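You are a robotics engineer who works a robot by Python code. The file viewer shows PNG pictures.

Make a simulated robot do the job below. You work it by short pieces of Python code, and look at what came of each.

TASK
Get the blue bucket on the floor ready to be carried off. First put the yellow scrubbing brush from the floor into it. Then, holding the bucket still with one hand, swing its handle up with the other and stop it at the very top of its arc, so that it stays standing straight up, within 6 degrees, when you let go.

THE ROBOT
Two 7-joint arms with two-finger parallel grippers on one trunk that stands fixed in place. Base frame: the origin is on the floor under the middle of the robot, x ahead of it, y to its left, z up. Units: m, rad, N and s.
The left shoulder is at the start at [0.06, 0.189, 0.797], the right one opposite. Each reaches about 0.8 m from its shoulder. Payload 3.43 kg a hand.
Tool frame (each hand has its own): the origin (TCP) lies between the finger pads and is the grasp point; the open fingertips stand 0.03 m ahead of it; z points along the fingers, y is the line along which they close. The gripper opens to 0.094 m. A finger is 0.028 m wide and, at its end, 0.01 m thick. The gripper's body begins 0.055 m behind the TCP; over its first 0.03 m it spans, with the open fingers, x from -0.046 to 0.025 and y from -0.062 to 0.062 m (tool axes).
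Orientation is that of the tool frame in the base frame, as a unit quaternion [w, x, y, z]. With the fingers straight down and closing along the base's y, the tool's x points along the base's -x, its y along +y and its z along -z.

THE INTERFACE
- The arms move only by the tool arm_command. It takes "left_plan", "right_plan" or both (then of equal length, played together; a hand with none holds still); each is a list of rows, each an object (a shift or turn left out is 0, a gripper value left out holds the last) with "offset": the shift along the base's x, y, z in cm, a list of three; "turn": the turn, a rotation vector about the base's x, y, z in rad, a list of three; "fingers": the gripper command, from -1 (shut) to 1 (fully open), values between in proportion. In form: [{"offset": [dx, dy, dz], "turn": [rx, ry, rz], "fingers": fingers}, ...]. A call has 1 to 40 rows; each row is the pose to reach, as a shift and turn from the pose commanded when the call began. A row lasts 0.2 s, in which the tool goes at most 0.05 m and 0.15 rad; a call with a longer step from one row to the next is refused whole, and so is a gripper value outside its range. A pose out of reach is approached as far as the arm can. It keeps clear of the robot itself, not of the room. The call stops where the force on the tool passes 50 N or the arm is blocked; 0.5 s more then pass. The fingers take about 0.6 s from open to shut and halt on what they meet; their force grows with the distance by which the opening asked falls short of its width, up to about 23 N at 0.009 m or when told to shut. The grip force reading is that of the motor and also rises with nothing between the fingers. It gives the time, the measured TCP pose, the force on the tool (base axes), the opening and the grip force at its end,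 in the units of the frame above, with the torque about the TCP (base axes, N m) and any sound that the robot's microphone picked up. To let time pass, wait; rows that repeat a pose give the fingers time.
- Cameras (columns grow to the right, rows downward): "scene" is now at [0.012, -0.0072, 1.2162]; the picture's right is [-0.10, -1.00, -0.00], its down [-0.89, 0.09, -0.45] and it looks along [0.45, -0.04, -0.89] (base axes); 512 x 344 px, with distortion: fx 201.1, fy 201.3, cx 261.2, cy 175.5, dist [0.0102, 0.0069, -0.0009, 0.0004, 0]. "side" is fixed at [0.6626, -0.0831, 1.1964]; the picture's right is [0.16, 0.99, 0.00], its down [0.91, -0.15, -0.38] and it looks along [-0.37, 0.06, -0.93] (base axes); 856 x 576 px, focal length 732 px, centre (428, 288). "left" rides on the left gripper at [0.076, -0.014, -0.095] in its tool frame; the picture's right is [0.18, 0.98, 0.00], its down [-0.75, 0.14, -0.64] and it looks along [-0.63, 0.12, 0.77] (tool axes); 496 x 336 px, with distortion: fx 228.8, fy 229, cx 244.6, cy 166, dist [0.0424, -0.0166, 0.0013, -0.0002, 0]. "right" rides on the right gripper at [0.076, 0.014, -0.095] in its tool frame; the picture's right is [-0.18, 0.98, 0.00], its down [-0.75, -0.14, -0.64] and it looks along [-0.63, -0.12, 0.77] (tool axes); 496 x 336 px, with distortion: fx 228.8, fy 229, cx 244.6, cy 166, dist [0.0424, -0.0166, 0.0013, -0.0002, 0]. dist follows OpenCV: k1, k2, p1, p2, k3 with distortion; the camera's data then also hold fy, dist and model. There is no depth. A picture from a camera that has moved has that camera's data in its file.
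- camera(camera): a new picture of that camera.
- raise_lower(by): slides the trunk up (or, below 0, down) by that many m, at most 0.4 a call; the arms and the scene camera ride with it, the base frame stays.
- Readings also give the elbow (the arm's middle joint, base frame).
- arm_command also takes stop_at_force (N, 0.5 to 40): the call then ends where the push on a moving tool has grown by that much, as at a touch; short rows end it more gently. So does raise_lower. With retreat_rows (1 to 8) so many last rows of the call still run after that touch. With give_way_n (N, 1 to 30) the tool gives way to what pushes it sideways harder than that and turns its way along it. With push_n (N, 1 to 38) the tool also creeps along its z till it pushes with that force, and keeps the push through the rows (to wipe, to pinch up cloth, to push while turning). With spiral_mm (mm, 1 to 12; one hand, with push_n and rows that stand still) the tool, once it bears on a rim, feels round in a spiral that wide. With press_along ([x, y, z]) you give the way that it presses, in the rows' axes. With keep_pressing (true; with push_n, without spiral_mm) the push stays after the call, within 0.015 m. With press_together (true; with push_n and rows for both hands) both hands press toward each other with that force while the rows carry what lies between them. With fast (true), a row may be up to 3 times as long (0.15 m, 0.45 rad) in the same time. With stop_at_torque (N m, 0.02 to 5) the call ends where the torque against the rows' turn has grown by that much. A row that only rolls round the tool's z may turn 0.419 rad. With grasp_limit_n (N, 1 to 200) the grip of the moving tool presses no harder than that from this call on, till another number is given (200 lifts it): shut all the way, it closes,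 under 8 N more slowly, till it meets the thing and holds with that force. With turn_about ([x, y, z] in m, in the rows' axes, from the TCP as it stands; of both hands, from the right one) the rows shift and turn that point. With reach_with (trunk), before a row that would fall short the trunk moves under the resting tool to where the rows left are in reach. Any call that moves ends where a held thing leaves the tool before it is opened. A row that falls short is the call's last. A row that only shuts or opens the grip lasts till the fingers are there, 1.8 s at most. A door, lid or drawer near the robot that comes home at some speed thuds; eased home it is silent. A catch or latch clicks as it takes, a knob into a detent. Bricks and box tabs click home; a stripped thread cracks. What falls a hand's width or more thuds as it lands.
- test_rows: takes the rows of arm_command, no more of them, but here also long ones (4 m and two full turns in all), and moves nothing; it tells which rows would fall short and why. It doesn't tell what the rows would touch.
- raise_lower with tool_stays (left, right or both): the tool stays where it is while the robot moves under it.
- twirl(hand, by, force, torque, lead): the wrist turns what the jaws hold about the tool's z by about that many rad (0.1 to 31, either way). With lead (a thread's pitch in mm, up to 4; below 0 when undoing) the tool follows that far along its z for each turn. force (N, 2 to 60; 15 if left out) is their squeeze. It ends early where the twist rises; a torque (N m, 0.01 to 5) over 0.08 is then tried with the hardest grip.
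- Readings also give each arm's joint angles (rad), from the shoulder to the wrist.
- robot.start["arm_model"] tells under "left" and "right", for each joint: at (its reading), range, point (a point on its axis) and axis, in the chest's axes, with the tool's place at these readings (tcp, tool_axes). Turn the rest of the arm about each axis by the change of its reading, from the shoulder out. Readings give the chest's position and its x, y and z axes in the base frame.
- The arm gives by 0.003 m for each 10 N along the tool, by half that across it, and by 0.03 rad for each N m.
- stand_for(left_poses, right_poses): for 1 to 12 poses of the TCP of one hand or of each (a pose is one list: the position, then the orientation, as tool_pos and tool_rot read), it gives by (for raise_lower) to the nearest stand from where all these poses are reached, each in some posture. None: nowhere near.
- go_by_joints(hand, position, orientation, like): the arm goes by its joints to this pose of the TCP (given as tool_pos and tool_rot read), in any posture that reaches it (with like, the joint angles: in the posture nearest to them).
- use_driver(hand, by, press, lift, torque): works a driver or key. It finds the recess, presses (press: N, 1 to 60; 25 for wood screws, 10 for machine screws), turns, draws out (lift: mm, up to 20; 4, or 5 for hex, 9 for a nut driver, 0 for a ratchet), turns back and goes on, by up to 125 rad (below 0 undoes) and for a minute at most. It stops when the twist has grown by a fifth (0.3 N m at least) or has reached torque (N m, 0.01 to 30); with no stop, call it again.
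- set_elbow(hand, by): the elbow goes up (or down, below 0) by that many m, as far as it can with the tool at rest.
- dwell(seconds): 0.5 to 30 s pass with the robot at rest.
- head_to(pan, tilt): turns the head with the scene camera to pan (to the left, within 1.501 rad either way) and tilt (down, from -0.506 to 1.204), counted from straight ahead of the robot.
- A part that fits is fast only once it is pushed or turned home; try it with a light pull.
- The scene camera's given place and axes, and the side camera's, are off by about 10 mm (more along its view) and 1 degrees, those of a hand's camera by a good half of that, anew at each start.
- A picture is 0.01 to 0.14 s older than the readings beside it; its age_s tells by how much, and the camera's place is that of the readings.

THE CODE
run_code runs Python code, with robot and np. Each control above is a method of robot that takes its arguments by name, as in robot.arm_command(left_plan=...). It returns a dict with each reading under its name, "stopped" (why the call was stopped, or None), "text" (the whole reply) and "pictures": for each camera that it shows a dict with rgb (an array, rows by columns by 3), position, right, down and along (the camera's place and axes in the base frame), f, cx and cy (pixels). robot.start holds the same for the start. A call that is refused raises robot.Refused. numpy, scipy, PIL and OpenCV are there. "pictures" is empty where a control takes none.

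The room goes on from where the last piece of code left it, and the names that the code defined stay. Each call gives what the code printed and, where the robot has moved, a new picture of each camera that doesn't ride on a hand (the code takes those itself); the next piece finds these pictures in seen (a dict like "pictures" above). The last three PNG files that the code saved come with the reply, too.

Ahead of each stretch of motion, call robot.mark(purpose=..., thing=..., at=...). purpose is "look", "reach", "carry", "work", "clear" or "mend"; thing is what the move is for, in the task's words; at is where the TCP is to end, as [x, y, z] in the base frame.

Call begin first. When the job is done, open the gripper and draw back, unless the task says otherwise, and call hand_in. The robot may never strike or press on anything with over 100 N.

Request:
begin()

```text
The code runs in /workdir/runs/start0.
t: 0.0
left_tool_pos: [0.4582, 0.1208, 0.5629]
left_tool_rot: [-0.001, 0.0, 1.0, -0.001]
left_ft_force: [0.8, 0.1, 0.0]
left_wrist_torque: [-0.02, 0.01, -0.02]
left_finger_gap: 0.094
left_grip_force: 0.1
left_joint angles: [-0.169, 0.572, 0.433, 1.616, 0.0, 0.52, 0.169]
left_elbow: [0.2963, 0.1507, 0.9863]
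right_tool_pos: [0.4992, -0.2128, 0.5944]
right_tool_rot: [-0.002, 0.0, 1.0, 0.0]
right_ft_force: [-0.3, 0.7, -0.3]
right_wrist_torque: [-0.01, -0.06, 0.0]
right_finger_gap: 0.094
right_grip_force: 0.1
right_joint angles: [0.054, 0.627, 0.323, 1.52, 0.0, 0.672, -0.054]
right_elbow: [0.302, -0.2035, 0.991]
trunk travel left (down, up): [-0.369, 0.621]
chest position: [0.002, -0.0001, 0.7958]
chest axes: [[1.0, 0.0002, -0.0021], [-0.0002, 1.0, 0.0003], [0.0021, -0.0003, 1.0]]
head pan, tilt: [-0.099, 1.103]
at 0 s; pictures: scene, side
```

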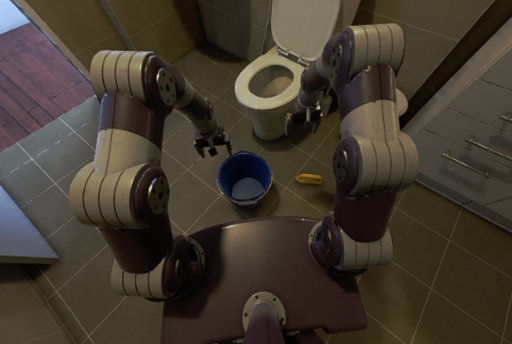

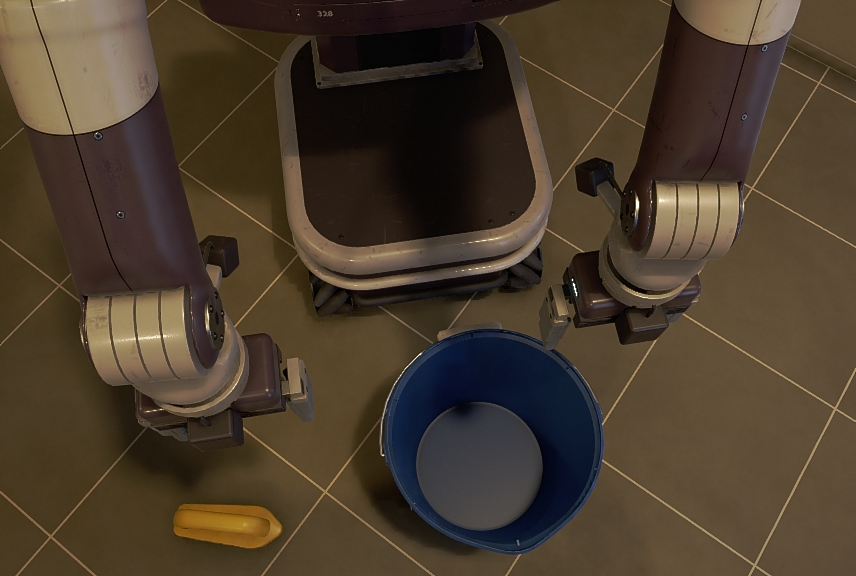

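```python
import numpy as np, cv2
from PIL import Image
print(robot.start.keys())
print(robot.start['arm_model'])
P={}
for c in ['scene','side','left','right']:
    r=robot.camera(camera=c)
    P[c]=r['pictures'][c]
    print(c,{k:v for k,v in P[c].items() if k!='rgb'})
Image.fromarray(P['left']['rgb']).resize((992,672),Image.LANCZOS).save('left.png')
Image.fromarray(P['right']['rgb']).resize((992,672),Image.LANCZOS).save('right.png')
Image.fromarray(P['side']['rgb']).crop((350,300,650,576)).resize((1200,1104),Image.LANCZOS).save('side_c.png')
```

```text
dict_keys(['stopped', 'text', 't', 'left_tool_pos', 'left_tool_rot', 'left_ft_force', 'left_wrist_torque', 'left_finger_gap', 'left_grip_force', 'left_joint angles', 'left_elbow', 'right_tool_pos', 'right_tool_rot', 'right_ft_force', 'right_wrist_torque', 'right_finger_gap', 'right_grip_force', 'right_joint angles', 'right_elbow', 'trunk travel left (down, up)', 'chest position', 'chest axes', 'head pan, tilt', 'pictures', 'arm_model'])
{'left': {'at': [-0.16947, 0.57299, 0.43232, 1.61583, -0.00035, 0.51958, 0.17], 'range': [[-2.25147, 2.25147], [-0.31416, 2.70526], [-0.45379, 1.65806], [0.03491, 2.56563], [-2.86234, 2.86234], [-2.00713, 0.95993], [-3.00197, 3.00197]], 'point': [[0.0585, 0.189, -0.0995], [0.0583, 0.1891, 0.0005], [0.1429, 0.1746, 0.1341], [0.2932, 0.1488, 0.1902], [0.3654, 0.1365, 0.1325], [0.4559, 0.121, -0.0269], [0.4561, 0.121, -0.0969]], 'axis': [[-0.0021, 0.0003, 1.0], [0.1687, 0.9857, 0.0001], [0.1687, 0.9857, 0.0001], [0.1687, 0.9857, 0.0001], [-0.492, 0.0841, 0.8665], [0.169, 0.9856, 0.0003], [-0.0031, 0.0003, 1.0]], 'slides': [False, False, False, False, False, False, False], 'tcp': [0.4565, 0.121, -0.2319], 'tool_axes': [[-1.0, -0.0001, -0.0031], [-0.0001, 1.0, -0.0003], [0.0031, -0.0003, -1.0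]]}, 'right': {'at': [0.05376, 0.62622, 0.32254, 1.52001, 0.0, 0.67178, -0.05393], 'range': [[-2.25147, 2.25147], [-0.31416, 2.70526], [-0.45379, 1.65806], [0.03491, 2.56563], [-2.86234, 2.86234], [-2.00713, 0.95993], [-3.00197, 3.00197]], 'point': [[0.0585, -0.1886, -0.0994], [0.0583, -0.1886, 0.0006], [0.151, -0.1936, 0.1294], [0.2999, -0.2015, 0.194], [0.3809, -0.2059, 0.1481], [0.4956, -0.2121, 0.0045], [0.4959, -0.2121, -0.0655]], 'axis': [[0.0021, -0.0003, -1.0], [0.0536, 0.9986, -0.0002], [0.0536, 0.9986, -0.0002], [0.0536, 0.9986, -0.0002], [0.6239, -0.0337, -0.7808], [0.0536, 0.9986, -0.0002], [0.0031, -0.0004, -1.0]], 'slides': [False, False, False, False, False, False, False], 'tcp': [0.4963, -0.2122, -0.2005], 'tool_axes': [[-1.0, -0.0003, -0.0031], [-0.0003, 1.0, -0.0004], [0.0031, -0.0004, -1.0]]}}
scene {'position': array([ 0.012 , -0.0072,  1.2162]), 'right': array([-9.880e-02, -9.951e-01, -1.000e-04]), 'down': array([-0.889 ,  0.0883, -0.4494]), 'along': array([ 0.4472, -0.0443, -0.8933]), 'f': 201.1, 'cx': 261.2, 'cy': 175.5, 'fy': 201.3, 'dist': array([ 0.0102,  0.0069, -0.0009,  0.0004,  0.    ]), 'model': 'radial', 'age_s': 0.044}
side {'position': array([ 0.6626, -0.0831,  1.1964]), 'right': array([0.1601, 0.9871, 0.    ]), 'down': array([ 0.9139, -0.1483, -0.3779]), 'along': array([-0.373 ,  0.0605, -0.9259]), 'f': 732.4, 'cx': 428.0, 'cy': 288.0, 'age_s': 0.07}
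left {'position': array([0.3831, 0.1067, 0.6569]), 'right': array([-0.1859,  0.9825,  0.0013]), 'down': array([0.7557, 0.1422, 0.6393]), 'along': array([ 0.628 ,  0.1198, -0.769 ]), 'f': 228.8, 'cx': 244.6, 'cy': 166.0, 'fy': 229.0, 'dist': array([ 0.0424, -0.0166,  0.0013, -0.0002,  0.    ]), 'model': 'radial', 'age_s': 0.02}
right {'position': array([ 0.4239, -0.1983,  0.688 ]), 'right': array([1.849e-01, 9.828e-01, 5.000e-04]), 'down': array([ 0.7534, -0.142 ,  0.642 ]), 'along': array([ 0.631 , -0.1183, -0.7667]), 'f': 228.8, 'cx': 244.6, 'cy': 166.0, 'fy': 229.0, 'dist': array([ 0.0424, -0.0166,  0.0013, -0.0002,  0.    ]), 'model': 'radial', 'age_s': 0.038}
at 0 s; pictures: left.png, right.png, side_c.png
```

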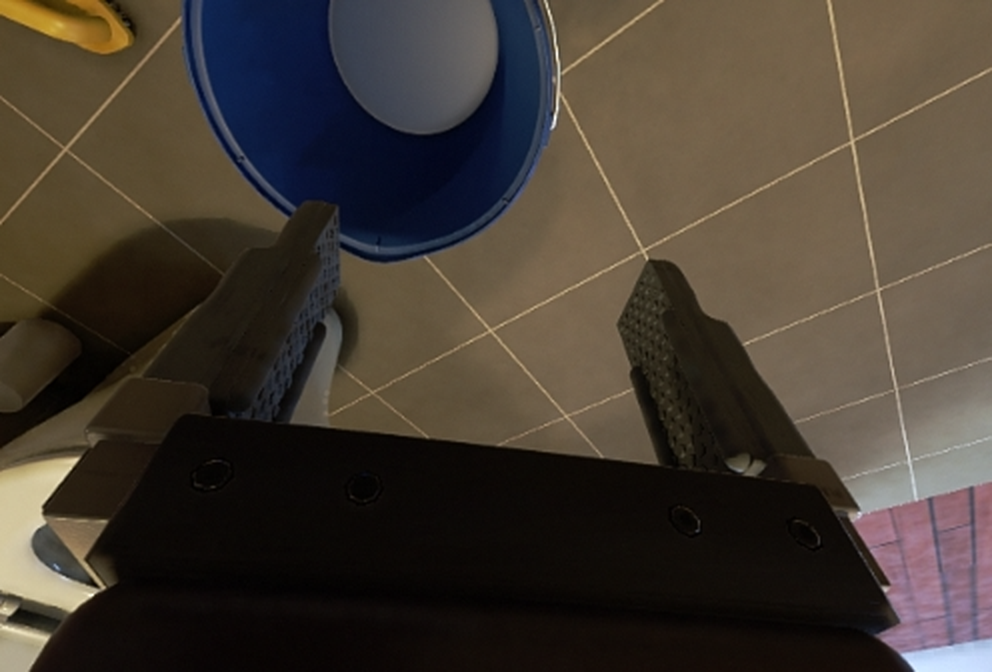

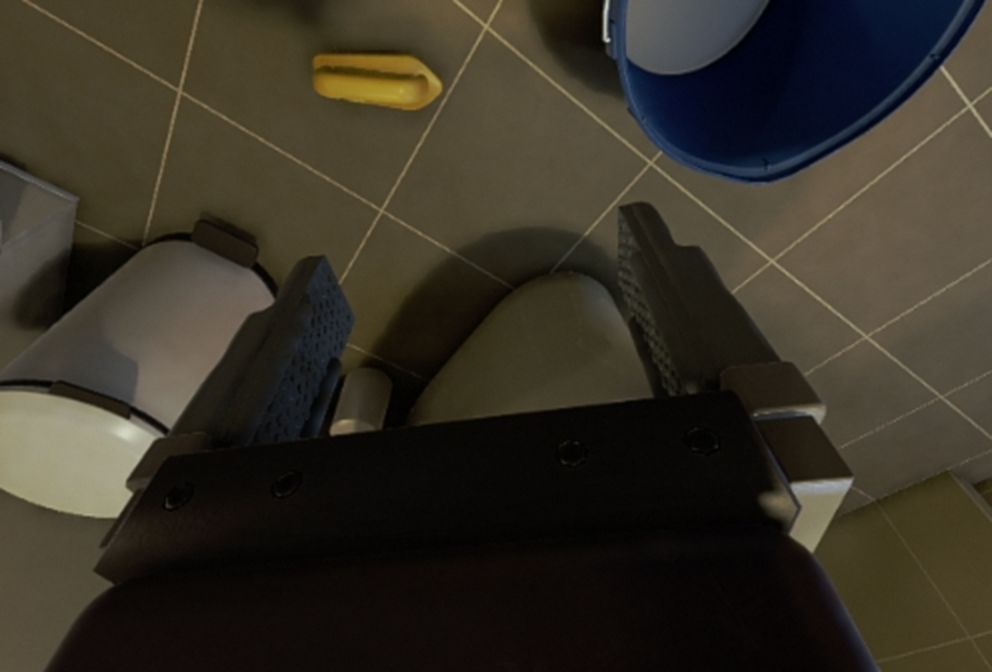

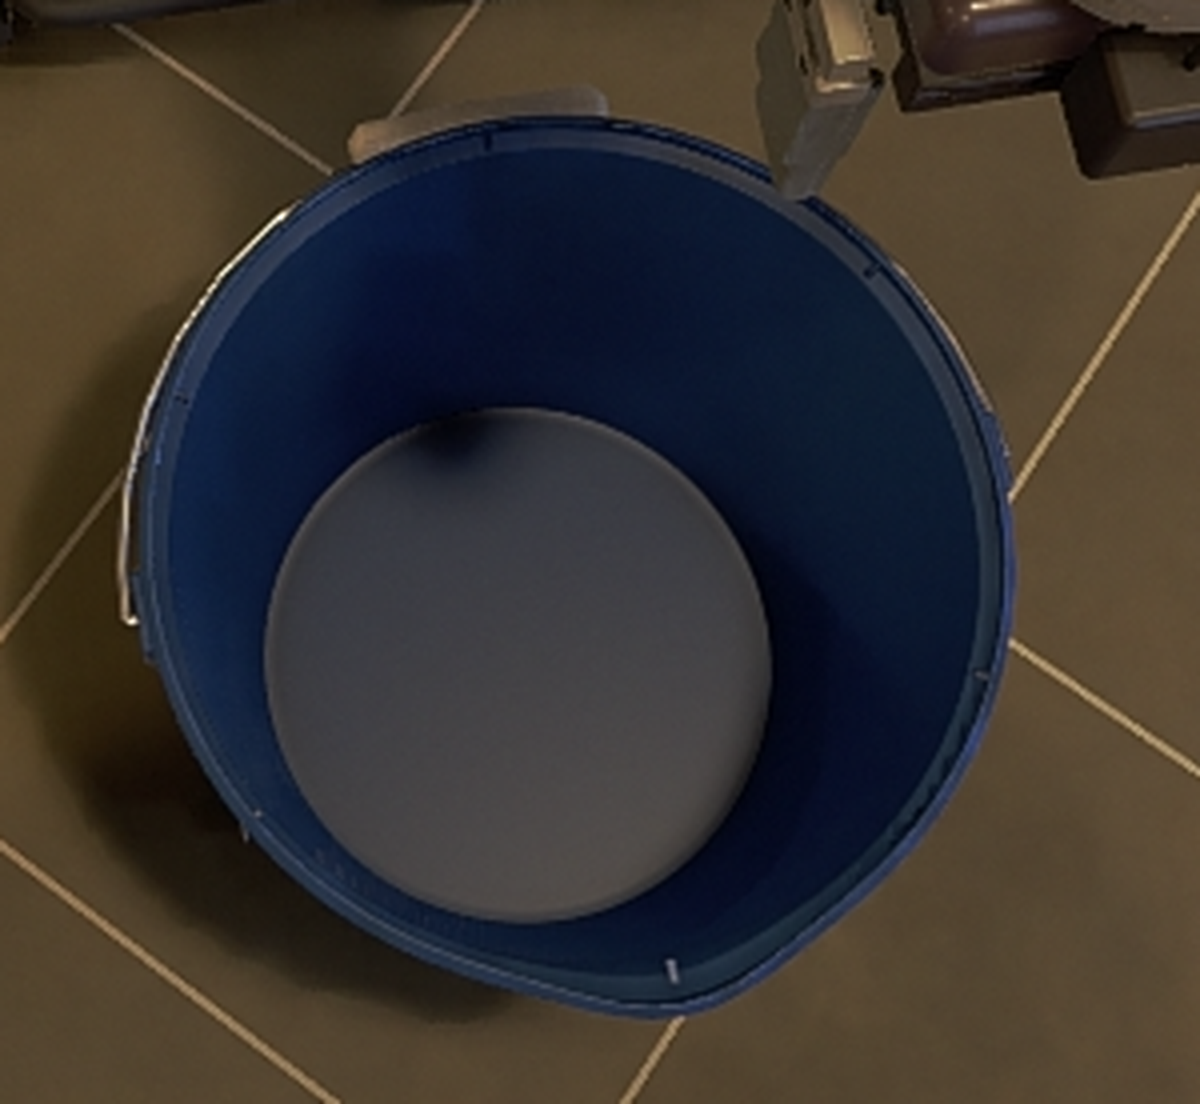

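```python
def crop(p,box,s,name,gam=1.0,grid=None):
    a=p['rgb'].astype(float)/255
    a=(a**gam*255).astype(np.uint8)
    im=Image.fromarray(a).crop(box).resize((int((box[2]-box[0])*s),int((box[3]-box[1])*s)),Image.BICUBIC)
    im.save(name); return im
def K(p):
    return np.array([[p['f'],0,p['cx']],[0,p.get('fy',p['f']),p['cy']],[0,0,1.]]), np.array(p.get('dist',np.zeros(5)),float)
def Rm(p):
    R=np.array([p['right'],p['down'],p['along']],float)
    u,_,vt=np.linalg.svd(R); return u@vt
def ray(p,u,v):
    k,d=K(p)
    xy=cv2.undistortPoints(np.array([[[u,v]]],float),k,d)[0,0]
    r=Rm(p).T@np.array([xy[0],xy[1],1.]); return r/np.linalg.norm(r)
def onz(p,u,v,z):
    r=ray(p,u,v); o=np.array(p['position']); return o+r*(z-o[2])/r[2]
def proj(p,X):
    X=np.atleast_2d(np.array(X,float)); k,d=K(p)
    Xc=(X-np.array(p['position']))@Rm(p).T
    return cv2.projectPoints(Xc,np.zeros(3),np.zeros(3),k,d)[0][:,0]
def tri(obs):
    A=np.zeros((3,3));b=np.zeros(3)
    for p,u,v in obs:
        r=ray(p,u,v);M=np.eye(3)-np.outer(r,r);A+=M;b+=M@np.array(p['position'])
    X=np.linalg.solve(A,b)
    return X,[np.round(proj(p,X)[0]-[u,v],1) for p,u,v in obs]
crop(P['scene'],(200,130,340,225),9,'a.png',0.7)
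crop(P['side'],(160,485,300,565),8,'b.png',0.8)
crop(P['right'],(140,10,240,70),10,'c.png',0.8)
```

```text
at 0 s; pictures: a.png, b.png, c.png
```

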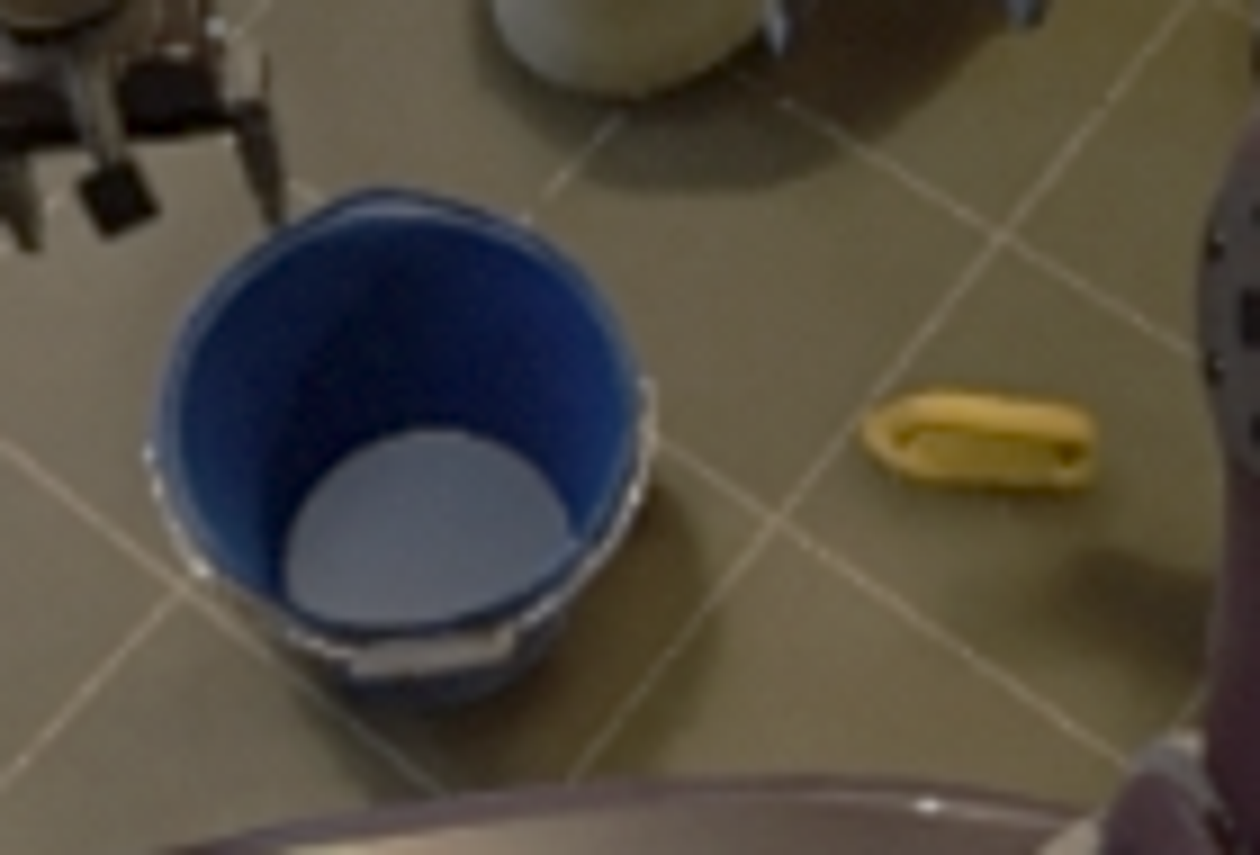

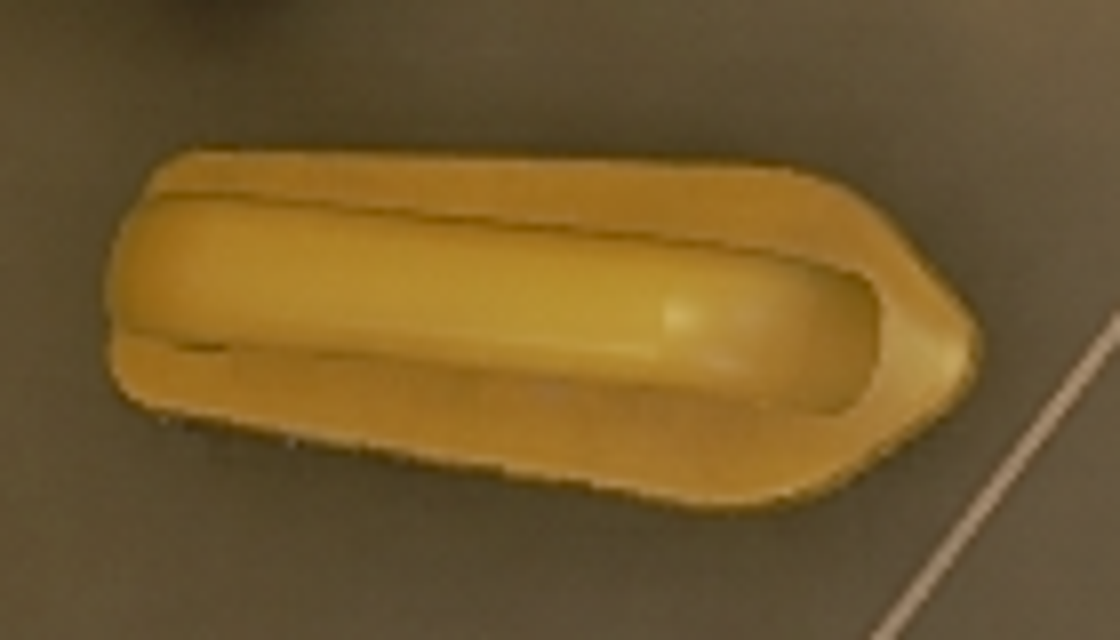

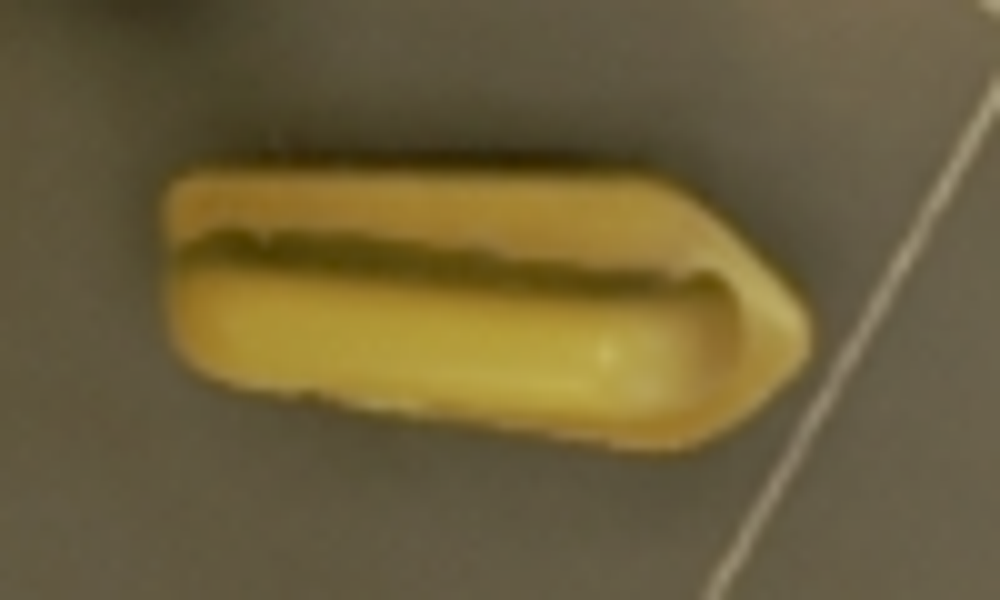

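```python
def ortho(p,z=0,x0=0.1,x1=1.1,y0=-0.7,y1=0.7,res=0.002):
    xs=np.arange(x1,x0,-res); ys=np.arange(y1,y0,-res)
    Y,X=np.meshgrid(ys,xs)
    pts=np.stack([X.ravel(),Y.ravel(),np.full(X.size,z)],1)
    Xc=(pts-np.array(p['position']))@Rm(p).T
    uv=proj(p,pts)
    bad=(Xc[:,2]<0.01)|(np.hypot(Xc[:,0],Xc[:,1])/np.abs(Xc[:,2])>1.7)
    uv[bad]=-10
    uv=uv.reshape(*X.shape,2).astype(np.float32)
    return cv2.remap(p['rgb'],uv[...,0],uv[...,1],cv2.INTER_LINEAR)
O=[ortho(P[c]) for c in ['scene','side','left','right']]
im=np.vstack([np.hstack(O[:2]),np.hstack(O[2:])])
Image.fromarray(((im/255.)**0.7*255).astype(np.uint8)).save('a.png')
for c,pts in dict(side=[(326,491),(51,537),(180,166),(613,109),(835,408),(752,568)],right=[(243.5,13),(191,105),(90,45.5),(325,81),(386,130),(433,168)],left=[(32.5,74.5),(323,125),(425,70),(245,165)],scene=[(311.3,156),(286.3,187.8),(220,196)]).items():
    print(c,[np.round(onz(P[c],u,v,0)[:2],3) for u,v in pts])
```

```text
side [array([ 0.498, -0.22 ]), array([ 0.498, -0.648]), array([-0.141, -0.428]), array([-0.135,  0.414]), array([0.5  , 0.625]), array([0.715, 0.409])]
right [array([ 0.501, -0.215]), array([ 0.709, -0.426]), array([ 0.499, -0.634]), array([ 0.711, -0.009]), array([0.921, 0.201]), array([1.134, 0.411])]
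left [array([ 0.705, -0.424]), array([0.703, 0.426]), array([0.494, 0.629]), array([0.915, 0.21 ])]
scene [array([ 0.74 , -0.437]), array([ 0.515, -0.223]), array([0.5  , 0.211])]
at 0 s; pictures: a.png
```

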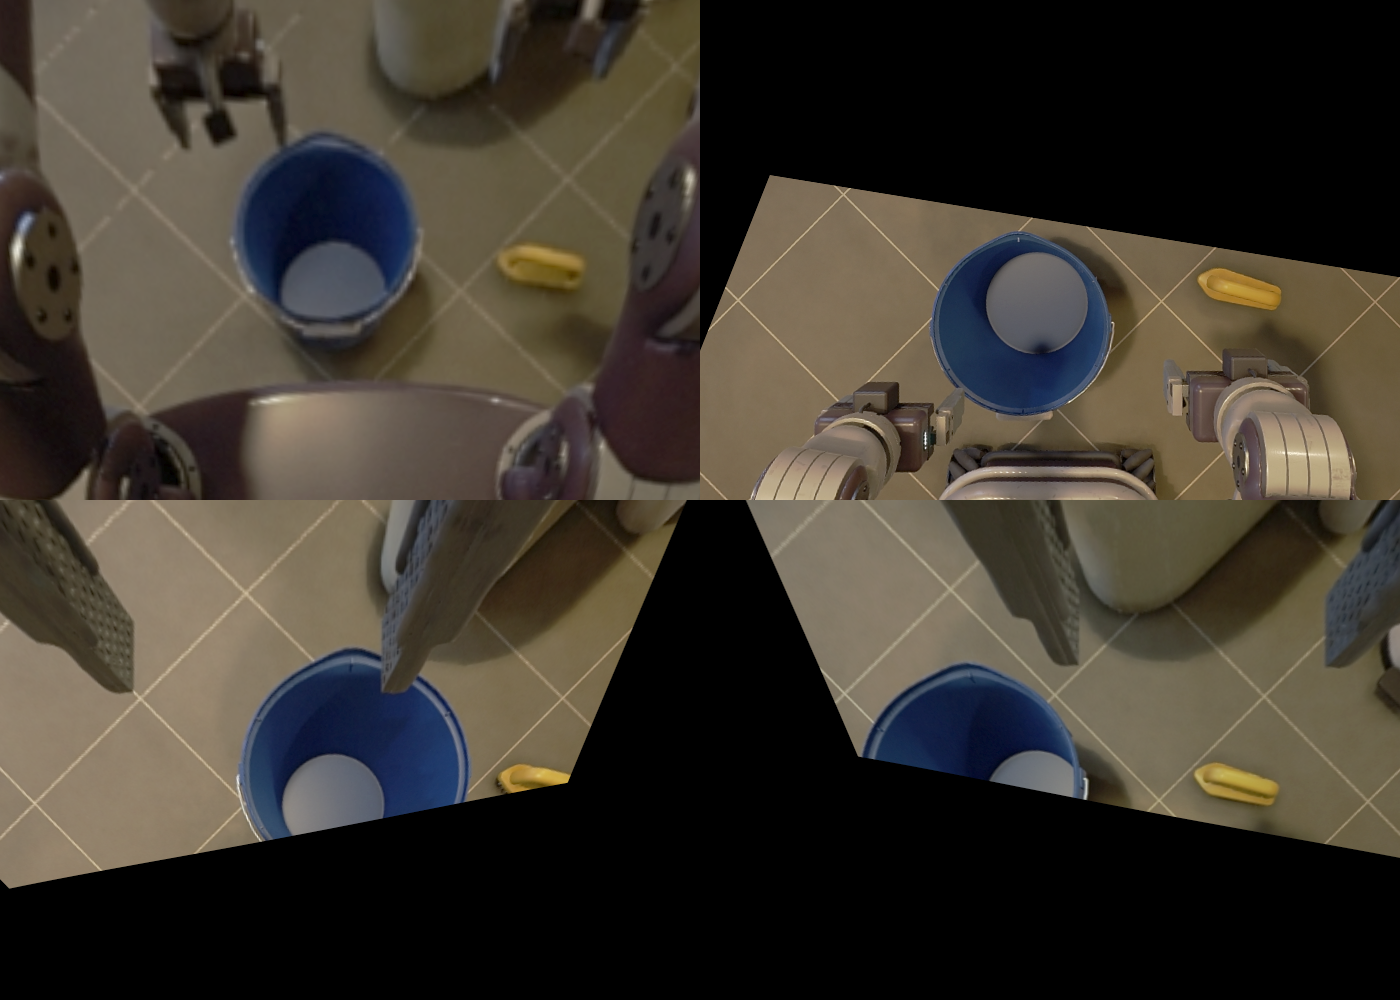

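```python
from scipy.optimize import least_squares
from scipy.spatial.transform import Rotation as Rot
from scipy.ndimage import map_coordinates
def adj(p,d):
    # d: shift and turn in the camera's own axes
    q=dict(p); R=Rm(p); R2=Rot.from_rotvec(d[3:]).as_matrix().T@R
    q['position']=np.array(p['position'])+R.T@d[:3]; q['right'],q['down'],q['along']=R2; return q
def gaxes(g):
    a=g[2]; return np.array([np.cos(a),np.sin(a)]),np.array([-np.sin(a),np.cos(a)])
def ridge_pts(p,g,win=6,step=0.02,rng=1.2,thr=8):
    gray=p['rgb'].astype(float).mean(2); H,W=gray.shape; out=[]
    rgb=p['rgb'].astype(float)
    e=gaxes(g)
    for k in (0,1):
        for i in range(-4,5):
            for t in np.arange(-rng,rng,step):
                if abs(t/g[3]-round(t/g[3]))<0.08: continue
                xy=g[:2]+e[k]*i*g[3]+e[1-k]*t
                X=np.array([[*xy,0],[*(xy+e[1-k]*0.005),0]])
                Xc=Rm(p)@(X[0]-p['position'])
                if Xc[2]<0.05 or np.hypot(*Xc[:2])/Xc[2]>1.5: continue
                uv=proj(p,X); d=uv[1]-uv[0]; d/=np.linalg.norm(d); n=np.array([-d[1],d[0]]); c=uv[0]
                if not(10<c[0]<W-10 and 10<c[1]<H-10): continue
                s=np.arange(-win-4,win+4.01,0.25)
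                prof=np.mean([map_coordinates(gray,[c[1]+s*n[1]+j*d[1],c[0]+s*n[0]+j*d[0]],order=1) for j in(-2,-1,0,1,2)],0)
                m=16+np.argmax(prof[16:-16]); l,r_=prof[m-16:m-10].mean(),prof[m+11:m+17].mean()
                bg=(l+r_)/2
                if prof[m]-max(l,r_)<thr or abs(l-r_)>5: continue
                cc=(c+n*(s[m]+4)).astype(int); col=rgb[min(max(cc[1],0),H-1),min(max(cc[0],0),W-1)]
                if col[2]>col[1]*0.95 or col[1]<col[0]*0.72: continue
                w=np.clip(prof[m-10:m+11]-bg-0.3*(prof[m]-bg),0,None); s0=(w*s[m-10:m+11]).sum()/w.sum()
                out.append([k,i,*(c+n*s0)])
    return np.array(out)
def rays(p,uv):
    k,d=K(p); xy=cv2.undistortPoints(np.ascontiguousarray(uv,float).reshape(-1,1,2),k,d)[:,0]
    r=np.c_[xy,np.ones(len(xy))]@Rm(p); return r
def onzs(p,uv,z):
    r=rays(p,uv); o=np.array(p['position']); t=(z-o[2])/r[:,2]; return o+r*t[:,None],t
def gres(p,g,pts):
    X,t=onzs(p,pts[:,2:],0); e=np.array(gaxes(g))[pts[:,0].astype(int)]
    d=((X[:,:2]-g[:2])*e).sum(1)-pts[:,1]*g[3]
    return d/t*p['f']
cams=['scene','side','left','right']
g=np.array([0.499,-0.217,np.pi/4,0.3]); D={c:np.zeros(6) for c in cams}
for it,win in enumerate([8,3,2]):
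    RP={c:ridge_pts(adj(P[c],D[c]),g,win=win if c=='side' else min(win,5)) for c in cams}
    def f(x):
        r=[]
        for j,c in enumerate(cams):
            d=x[4+6*j:10+6*j]; e=gres(adj(P[c],d),x[:4],RP[c])/0.5
            r.append(np.sign(e)*np.sqrt(2*np.log1p(e*e/2)))
            s=1 if j<2 else 0.55
            r.append(d/(s*np.array([.007,.007,.012,.012,.012,.012])))
        return np.concatenate(r)
    x=least_squares(f,np.r_[g,np.concatenate([D[c] for c in cams])],x_scale=0.01).x
    g=x[:4]; D={c:x[4+6*j:10+6*j] for j,c in enumerate(cams)}
print(g)
for c in cams:
    e=gres(adj(P[c],D[c]),g,RP[c]); print(c,len(e),np.median(abs(e)).round(2),D[c].round(4))
Q={c:adj(P[c],D[c]) for c in cams}
O=[ortho(Q[c],z=0.25,x0=0.28,x1=0.72,y0=-0.2,y1=0.24,res=0.0008) for c in cams]
im=np.vstack([np.hstack(O[:2]),np.hstack(O[2:])])
Image.fromarray(((im/255.)**0.7*255).astype(np.uint8)).save('a.png')
```

```text
[ 0.49522278 -0.21383789  0.7839857   0.30032394]
scene 254 0.05 [ 0.0056 -0.0015  0.0173 -0.0157 -0.003   0.0227]
side 188 0.03 [-0.0023  0.0015  0.0013  0.0045  0.0074 -0.0031]
left 190 0.06 [-0.0017 -0.0005 -0.0037 -0.0066  0.0018  0.0016]
right 157 0.04 [ 0.0043  0.0017 -0.0117  0.0004  0.0002 -0.0049]
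at 0 s; pictures: a.png
```

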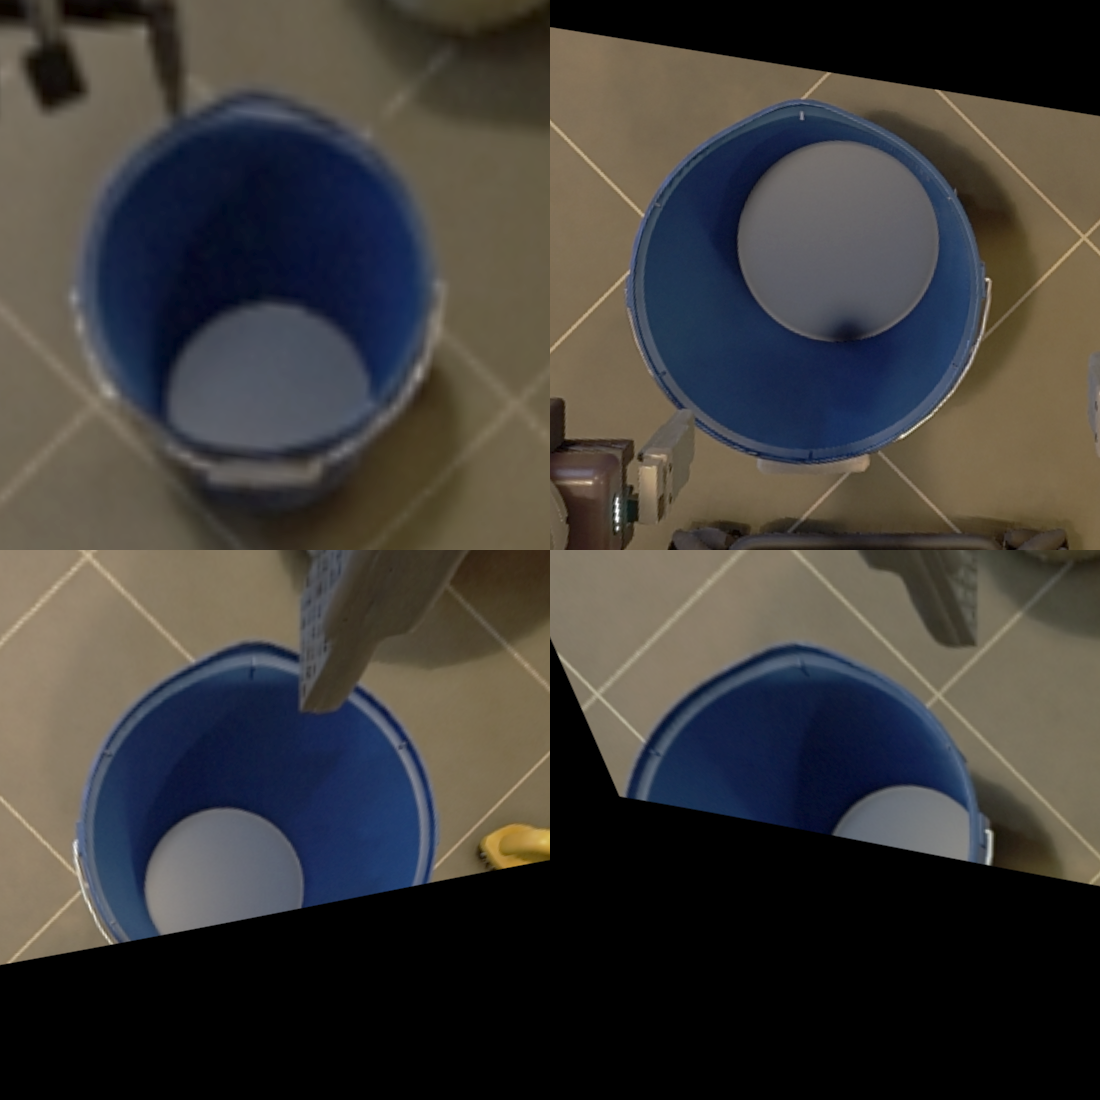

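```python
def o2p(c,u,v,z=0.25,x1=0.72,y1=0.24,res=0.0008):
    return (Q[c],*proj(Q[c],[x1-v*res,y1-u*res,z])[0])
print('spout',tri([o2p('scene',254,91),o2p('side',252,99.5),o2p('left',251,92),o2p('right',250,93)]))
print('pivR',tri([o2p('scene',439,283),o2p('side',439,280),o2p('right',441,281)]))
print('pivL',tri([o2p('scene',75,293),o2p('left',76,292)]))
print('gripL',tri([o2p('scene',208,472),o2p('side',208,463)]))
print('gripR',tri([o2p('scene',322,469),o2p('side',319,460)]))
def cp(c,box,s,u,v): return (Q[c],box[0]+(u+.5)/s-.5,box[1]+(v+.5)/s-.5)
print('brush tip',tri([cp('scene',(200,130),9,862,430),cp('side',(160,485),8,978,348),cp('right',(140,10),10,812,338)]))
print('brush handle mid',tri([cp('scene',(200,130),9,1000,413),cp('side',(160,485),8,450,288),cp('right',(140,10),10,430,340)]))
O=[ortho(Q[c],z=0.07,x0=0.45,x1=0.61,y0=-0.47,y1=-0.25,res=0.0004) for c in cams]
im=np.vstack([np.hstack(O[:2]),np.hstack(O[2:])])
Image.fromarray(((im/255.)**0.7*255).astype(np.uint8)).save('a.png')
crop(P['side'],(500,240,720,380),5,'b.png',0.7)
crop(P['side'],(120,320,340,460),5,'c.png',0.7)
```

```text
spout (array([0.64206351, 0.03775906, 0.25632042]), [array([-0.2,  0.2]), array([0.4, 1.3]), array([-1.2, -0.3]), array([ 0.6, -0.3])])
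pivR (array([ 0.49558615, -0.11166714,  0.24605094]), [array([ 0., -0.]), array([-0.2,  0.3]), array([ 0.3, -0.3])])
pivL (array([0.48724237, 0.18024527, 0.2466525 ]), [array([ 0.1, -0. ]), array([0.3, 0. ])])
gripL (array([0.34605167, 0.07497774, 0.23939369]), [array([-0.1, -0. ]), array([-0.3,  0. ])])
gripR (array([ 0.34847779, -0.01604424,  0.23981625]), [array([-0.3, -0. ]), array([-1.2,  0.1])])
brush tip (array([ 0.54376258, -0.28051651,  0.03381137]), [array([-0. , -0.1]), array([-0.3,  0.6]), array([ 0. , -0.8])])
brush handle mid (array([ 0.52177516, -0.36546179,  0.08137584]), [array([0. , 0.1]), array([-0. , -0.4]), array([0.1, 0.5])])
at 0 s; pictures: a.png, b.png, c.png
```

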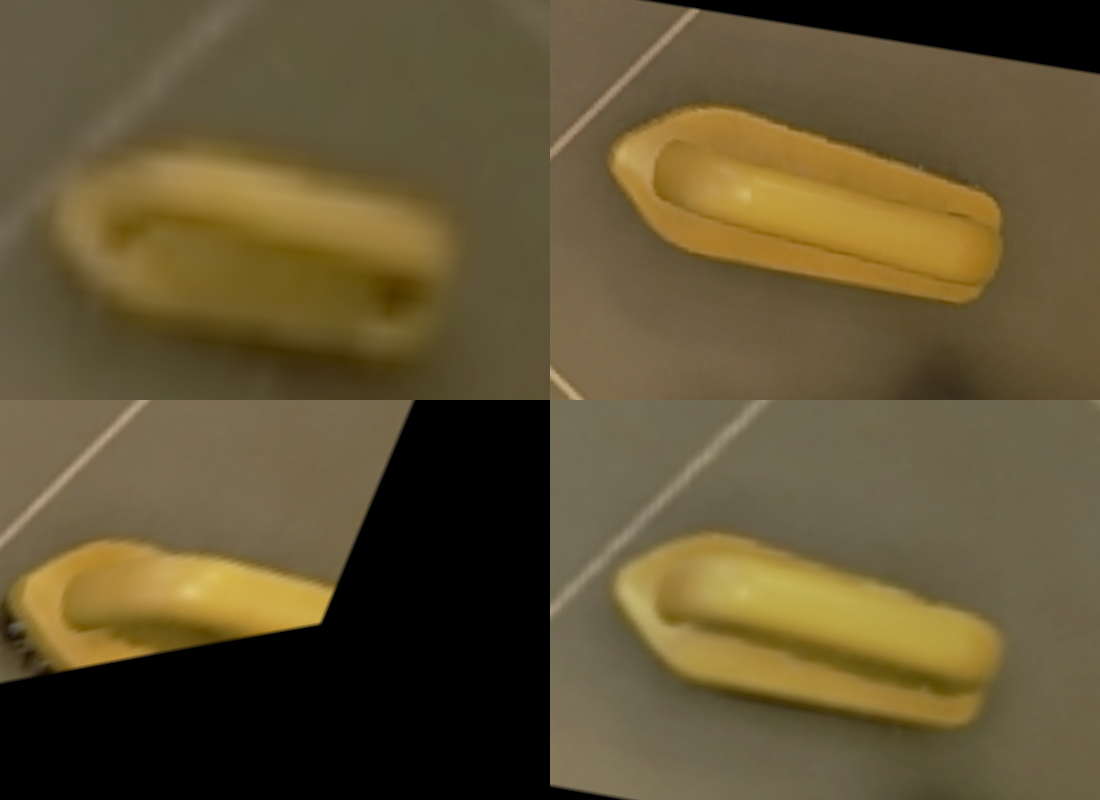

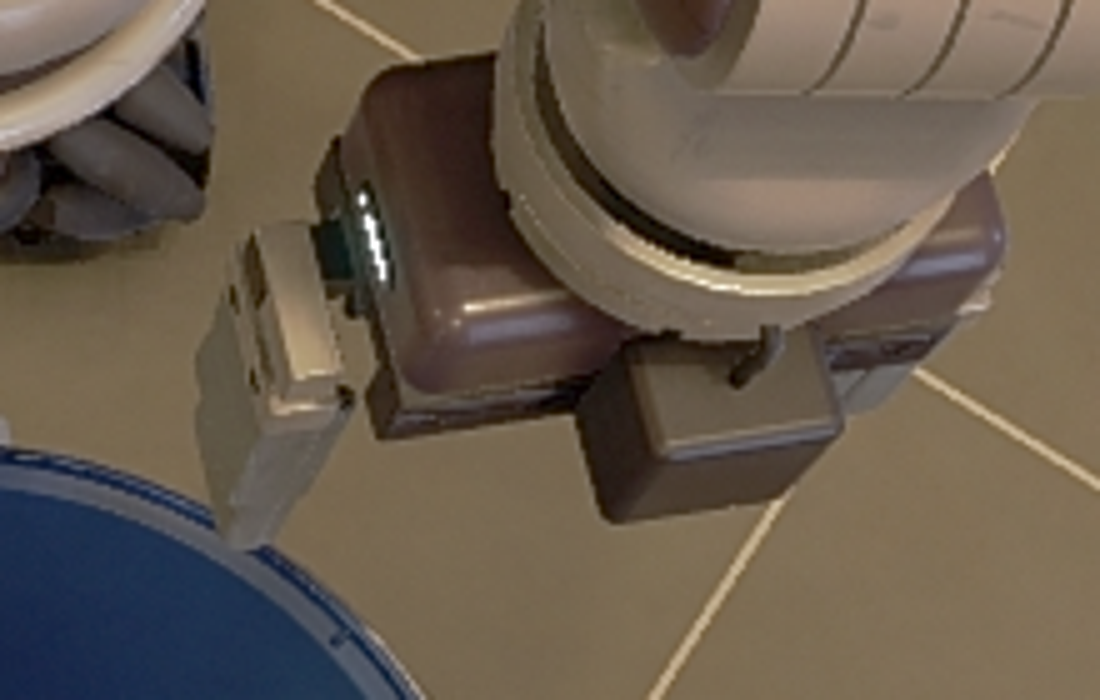

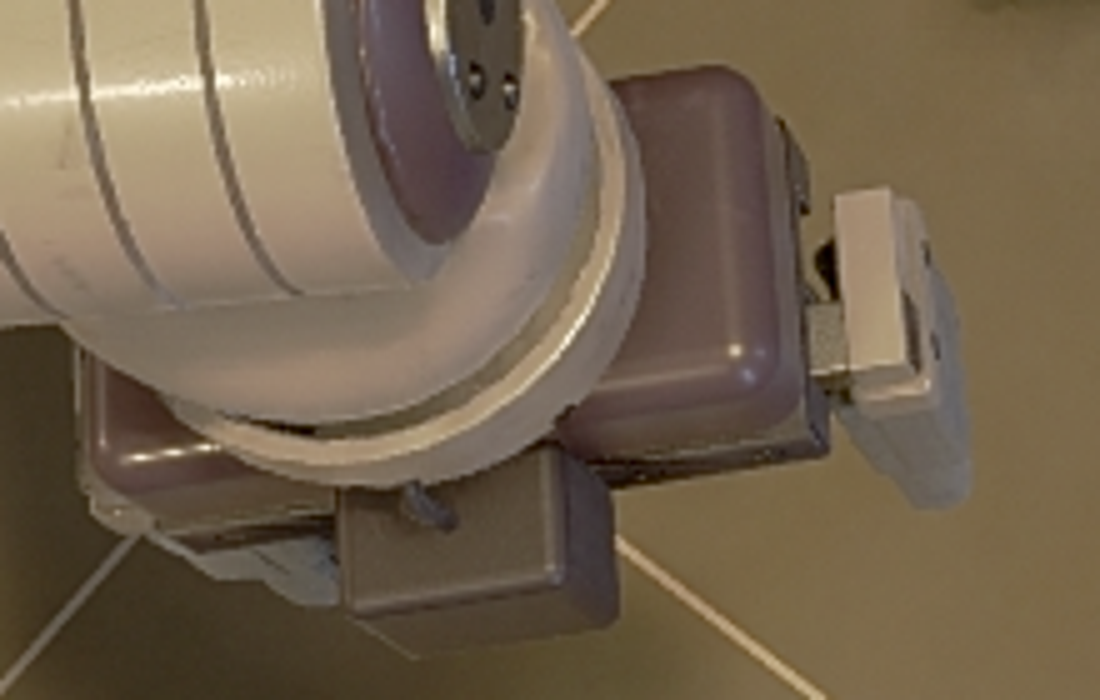

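```python
R0=np.array([[-1,0,0],[0,1,0],[0,0,-1.]])
def Rz(a): return Rot.from_euler('z',a,degrees=True).as_matrix()
def Ry(a): return Rot.from_euler('y',a,degrees=True).as_matrix()
def Rx(a): return Rot.from_euler('x',a,degrees=True).as_matrix()
def quat(R):
    q=Rot.from_matrix(R).as_quat(); return [float(q[3]),*map(float,q[:3])]
def mat(q): return Rot.from_quat([*q[1:],q[0]]).as_matrix()
def pose(p,R): return [*map(float,p),*quat(R)]
AM=robot.start['arm_model']
def fk(h,q,cz):
    m=AM[h]; R=np.eye(3); t=np.zeros(3); pts=[]
    for i in range(7):
        a=np.array(m['axis'][i]); a=a/np.linalg.norm(a); p=np.array(m['point'][i]); pts.append(R@p+t)
        Ri=Rot.from_rotvec(a*(q[i]-m['at'][i])).as_matrix(); t=t+R@(p-Ri@p); R=R@Ri
    C=np.array(robot.start['chest axes']).T; o=np.array([0.002,0,cz])
    return C@(R@m['tcp']+t)+o, C@R@np.array(m['tool_axes']).T, np.array(pts)@C.T+o
def ik(h,p,R,cz,q0):
    rg=np.array(AM[h]['range'])
    def f(q):
        pp,RR,_=fk(h,q,cz); return np.r_[(pp-p)*10,Rot.from_matrix(RR@R.T).as_rotvec(),0.003*(q-q0)]
    s=least_squares(f,np.clip(q0,rg[:,0]+1e-3,rg[:,1]-1e-3),bounds=(rg[:,0],rg[:,1]))
    return s.x,np.linalg.norm(s.fun[:6])
qr=np.array(robot.start['right_joint angles']); ql=np.array(robot.start['left_joint angles'])
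print(fk('right',qr,0.7958)[:2])
np.set_printoptions(precision=4,suppress=True,linewidth=160)
for cz in [0.5,0.55,0.58,0.62,0.66]:
    print(cz)
    for n,h,p,R,q0 in [('brush','right',[0.523,-0.36,0.068],Rz(76)@R0,qr),('over','right',[0.491,0.034,0.37],Rz(76)@R0,qr),('in','right',[0.491,0.034,0.075],Rz(76)@R0,qr),('rim','right',[0.592,-0.052,0.245],Rz(50)@R0,qr),
        ('h0','left',[0.35,0.04,0.25],Ry(-35)@Rz(-90)@R0,np.array([-0.7,0.5,0.5,2,0.5,-0.8,-1.])),('h1','left',[0.49,0.04,0.40],Ry(-0)@Rz(-90)@R0,ql)]:
        print('  ',n,*ik(h,np.array(p),R,cz,q0))
print(robot.stand_for(right_poses=[pose([0.523,-0.36,0.068],Rz(76)@R0),pose([0.491,0.034,0.37],Rz(76)@R0),pose([0.491,0.034,0.075],Rz(76)@R0),pose([0.592,-0.052,0.245],Rz(50)@R0)])['text'])
crop(P['scene'],(160,0,440,260),4,'a.png',0.7)
crop(P['side'],(240,0,600,360),3,'b.png',0.6)
```

```text
(array([ 0.49756514, -0.21212679,  0.59369573]), array([[-1.00000692e+00, -3.30908094e-04, -4.47866786e-04],
       [-3.29029610e-04,  1.00000014e+00, -2.18444951e-05],
       [ 4.47814097e-04, -2.11865028e-05, -1.00000703e+00]]))
0.5
   brush [ 0.3551  1.4329  0.1971  0.9197  0.      0.5918 -1.6812] 3.563460055352432e-05
   over [-0.4768  0.6919  0.1552  1.3346  0.      0.9599 -0.8494] 1.5688987517956672e-05
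   in [-0.4768  1.37    0.2354  0.9825  0.0001  0.5536 -0.8494] 1.8101679168807123e-05
   rim [-0.2512  1.1701  0.09    0.9257  0.0001  0.9557 -0.6211] 2.2679378375742465e-05
   h0 [-0.714   0.5106  0.5216  2.2514  0.6033 -0.7234 -1.4302] 8.76525538605883e-06
   h1 [-0.3341  0.54    0.19    1.4518 -0.      0.9599 -1.2367] 2.461569180557096e-05
0.55
   brush [ 0.3551  1.6551  0.1095  0.7535  0.      0.6234 -1.6812] 4.030737266915971e-05
   over [-0.4768  0.7492  0.2213  1.3219  0.0001  0.8491 -0.8494] 1.1794860194118957e-05
   in [-0.4768  1.5751  0.1638  0.8321  0.0001  0.5706 -0.8494] 2.299774757211579e-05
   rim [-0.2512  1.293   0.0835  0.8628  0.0001  0.9022 -0.6211] 2.5554806253311675e-05
   h0 [-0.714   0.6661  0.6068  2.1152  0.5445 -0.8111 -1.3486] 4.9308917763318805e-06
   h1 [-0.3341  0.5841  0.2762  1.4431 -0.      0.8383 -1.2367] 2.188216144300296e-05
0.58
   brush [ 0.3551  1.8372  0.0137  0.6095  0.      0.681  -1.6812] 5.478573356086625e-05
   over [-0.4768  0.7996  0.2427  1.311   0.0001  0.7883 -0.8494] 1.2089906629030745e-05
   in [-0.4768  1.7291  0.092   0.7134  0.0001  0.607  -0.8494] 3.1346466820111275e-05
   rim [-0.2512  1.3827  0.0673  0.8074  0.0001  0.884  -0.6211] 2.9236615384469778e-05
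   h0 [-0.714   0.7657  0.6389  2.029   0.5233 -0.8502 -1.3173] 4.084813422964191e-06
   h1 [-0.3341  0.6304  0.3028  1.4395 -0.      0.769  -1.2367] 2.299989342274414e-05
0.62
   brush [ 0.3551  2.1921 -0.2146  0.3429  0.      0.7794 -1.6812] 0.04907839189910383
   over [-0.4768  0.8774  0.2651  1.2827  0.0001  0.7164 -0.8494] 1.2736162392657601e-05
   in [-0.4768  2.076  -0.126   0.4333  0.0001  0.7582 -0.8494] 0.0001583422582468012
   rim [-0.2512  1.5292  0.0241  0.7057  0.0001  0.8825 -0.6211] 3.968319362836233e-05
   h0 [-0.714   0.9044  0.6605  1.9112  0.5056 -0.8873 -1.2898] 4.144568701338629e-06
   h1 [-0.3342  0.7027  0.3335  1.4207 -0.      0.6847 -1.2367] 2.4809167173850323e-05
0.66
   brush [ 0.3551  2.2703 -0.2148  0.3427  0.      0.5937 -1.6813] 0.18620079287539076
   over [-0.4768  0.9672  0.2792  1.2392  0.0001  0.656  -0.8494] 1.3597676397040095e-05
   in [-0.4768  2.2581 -0.2148  0.3427  0.0001  0.6555 -0.8494] 0.12166589389977889
   rim [-0.2512  1.7403 -0.0709  0.5398  0.0001  0.9322 -0.6211] 8.198732143155483e-05
   h0 [-0.714   1.0491  0.6595  1.7915  0.4965 -0.9083 -1.2751] 4.900225931335569e-06
   h1 [-0.3342  0.7866  0.3574  1.3868 -0.      0.6109 -1.2367] 2.6922354179671364e-05
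by: None
at 0 s; pictures: scene, side, a.png, b.png
```

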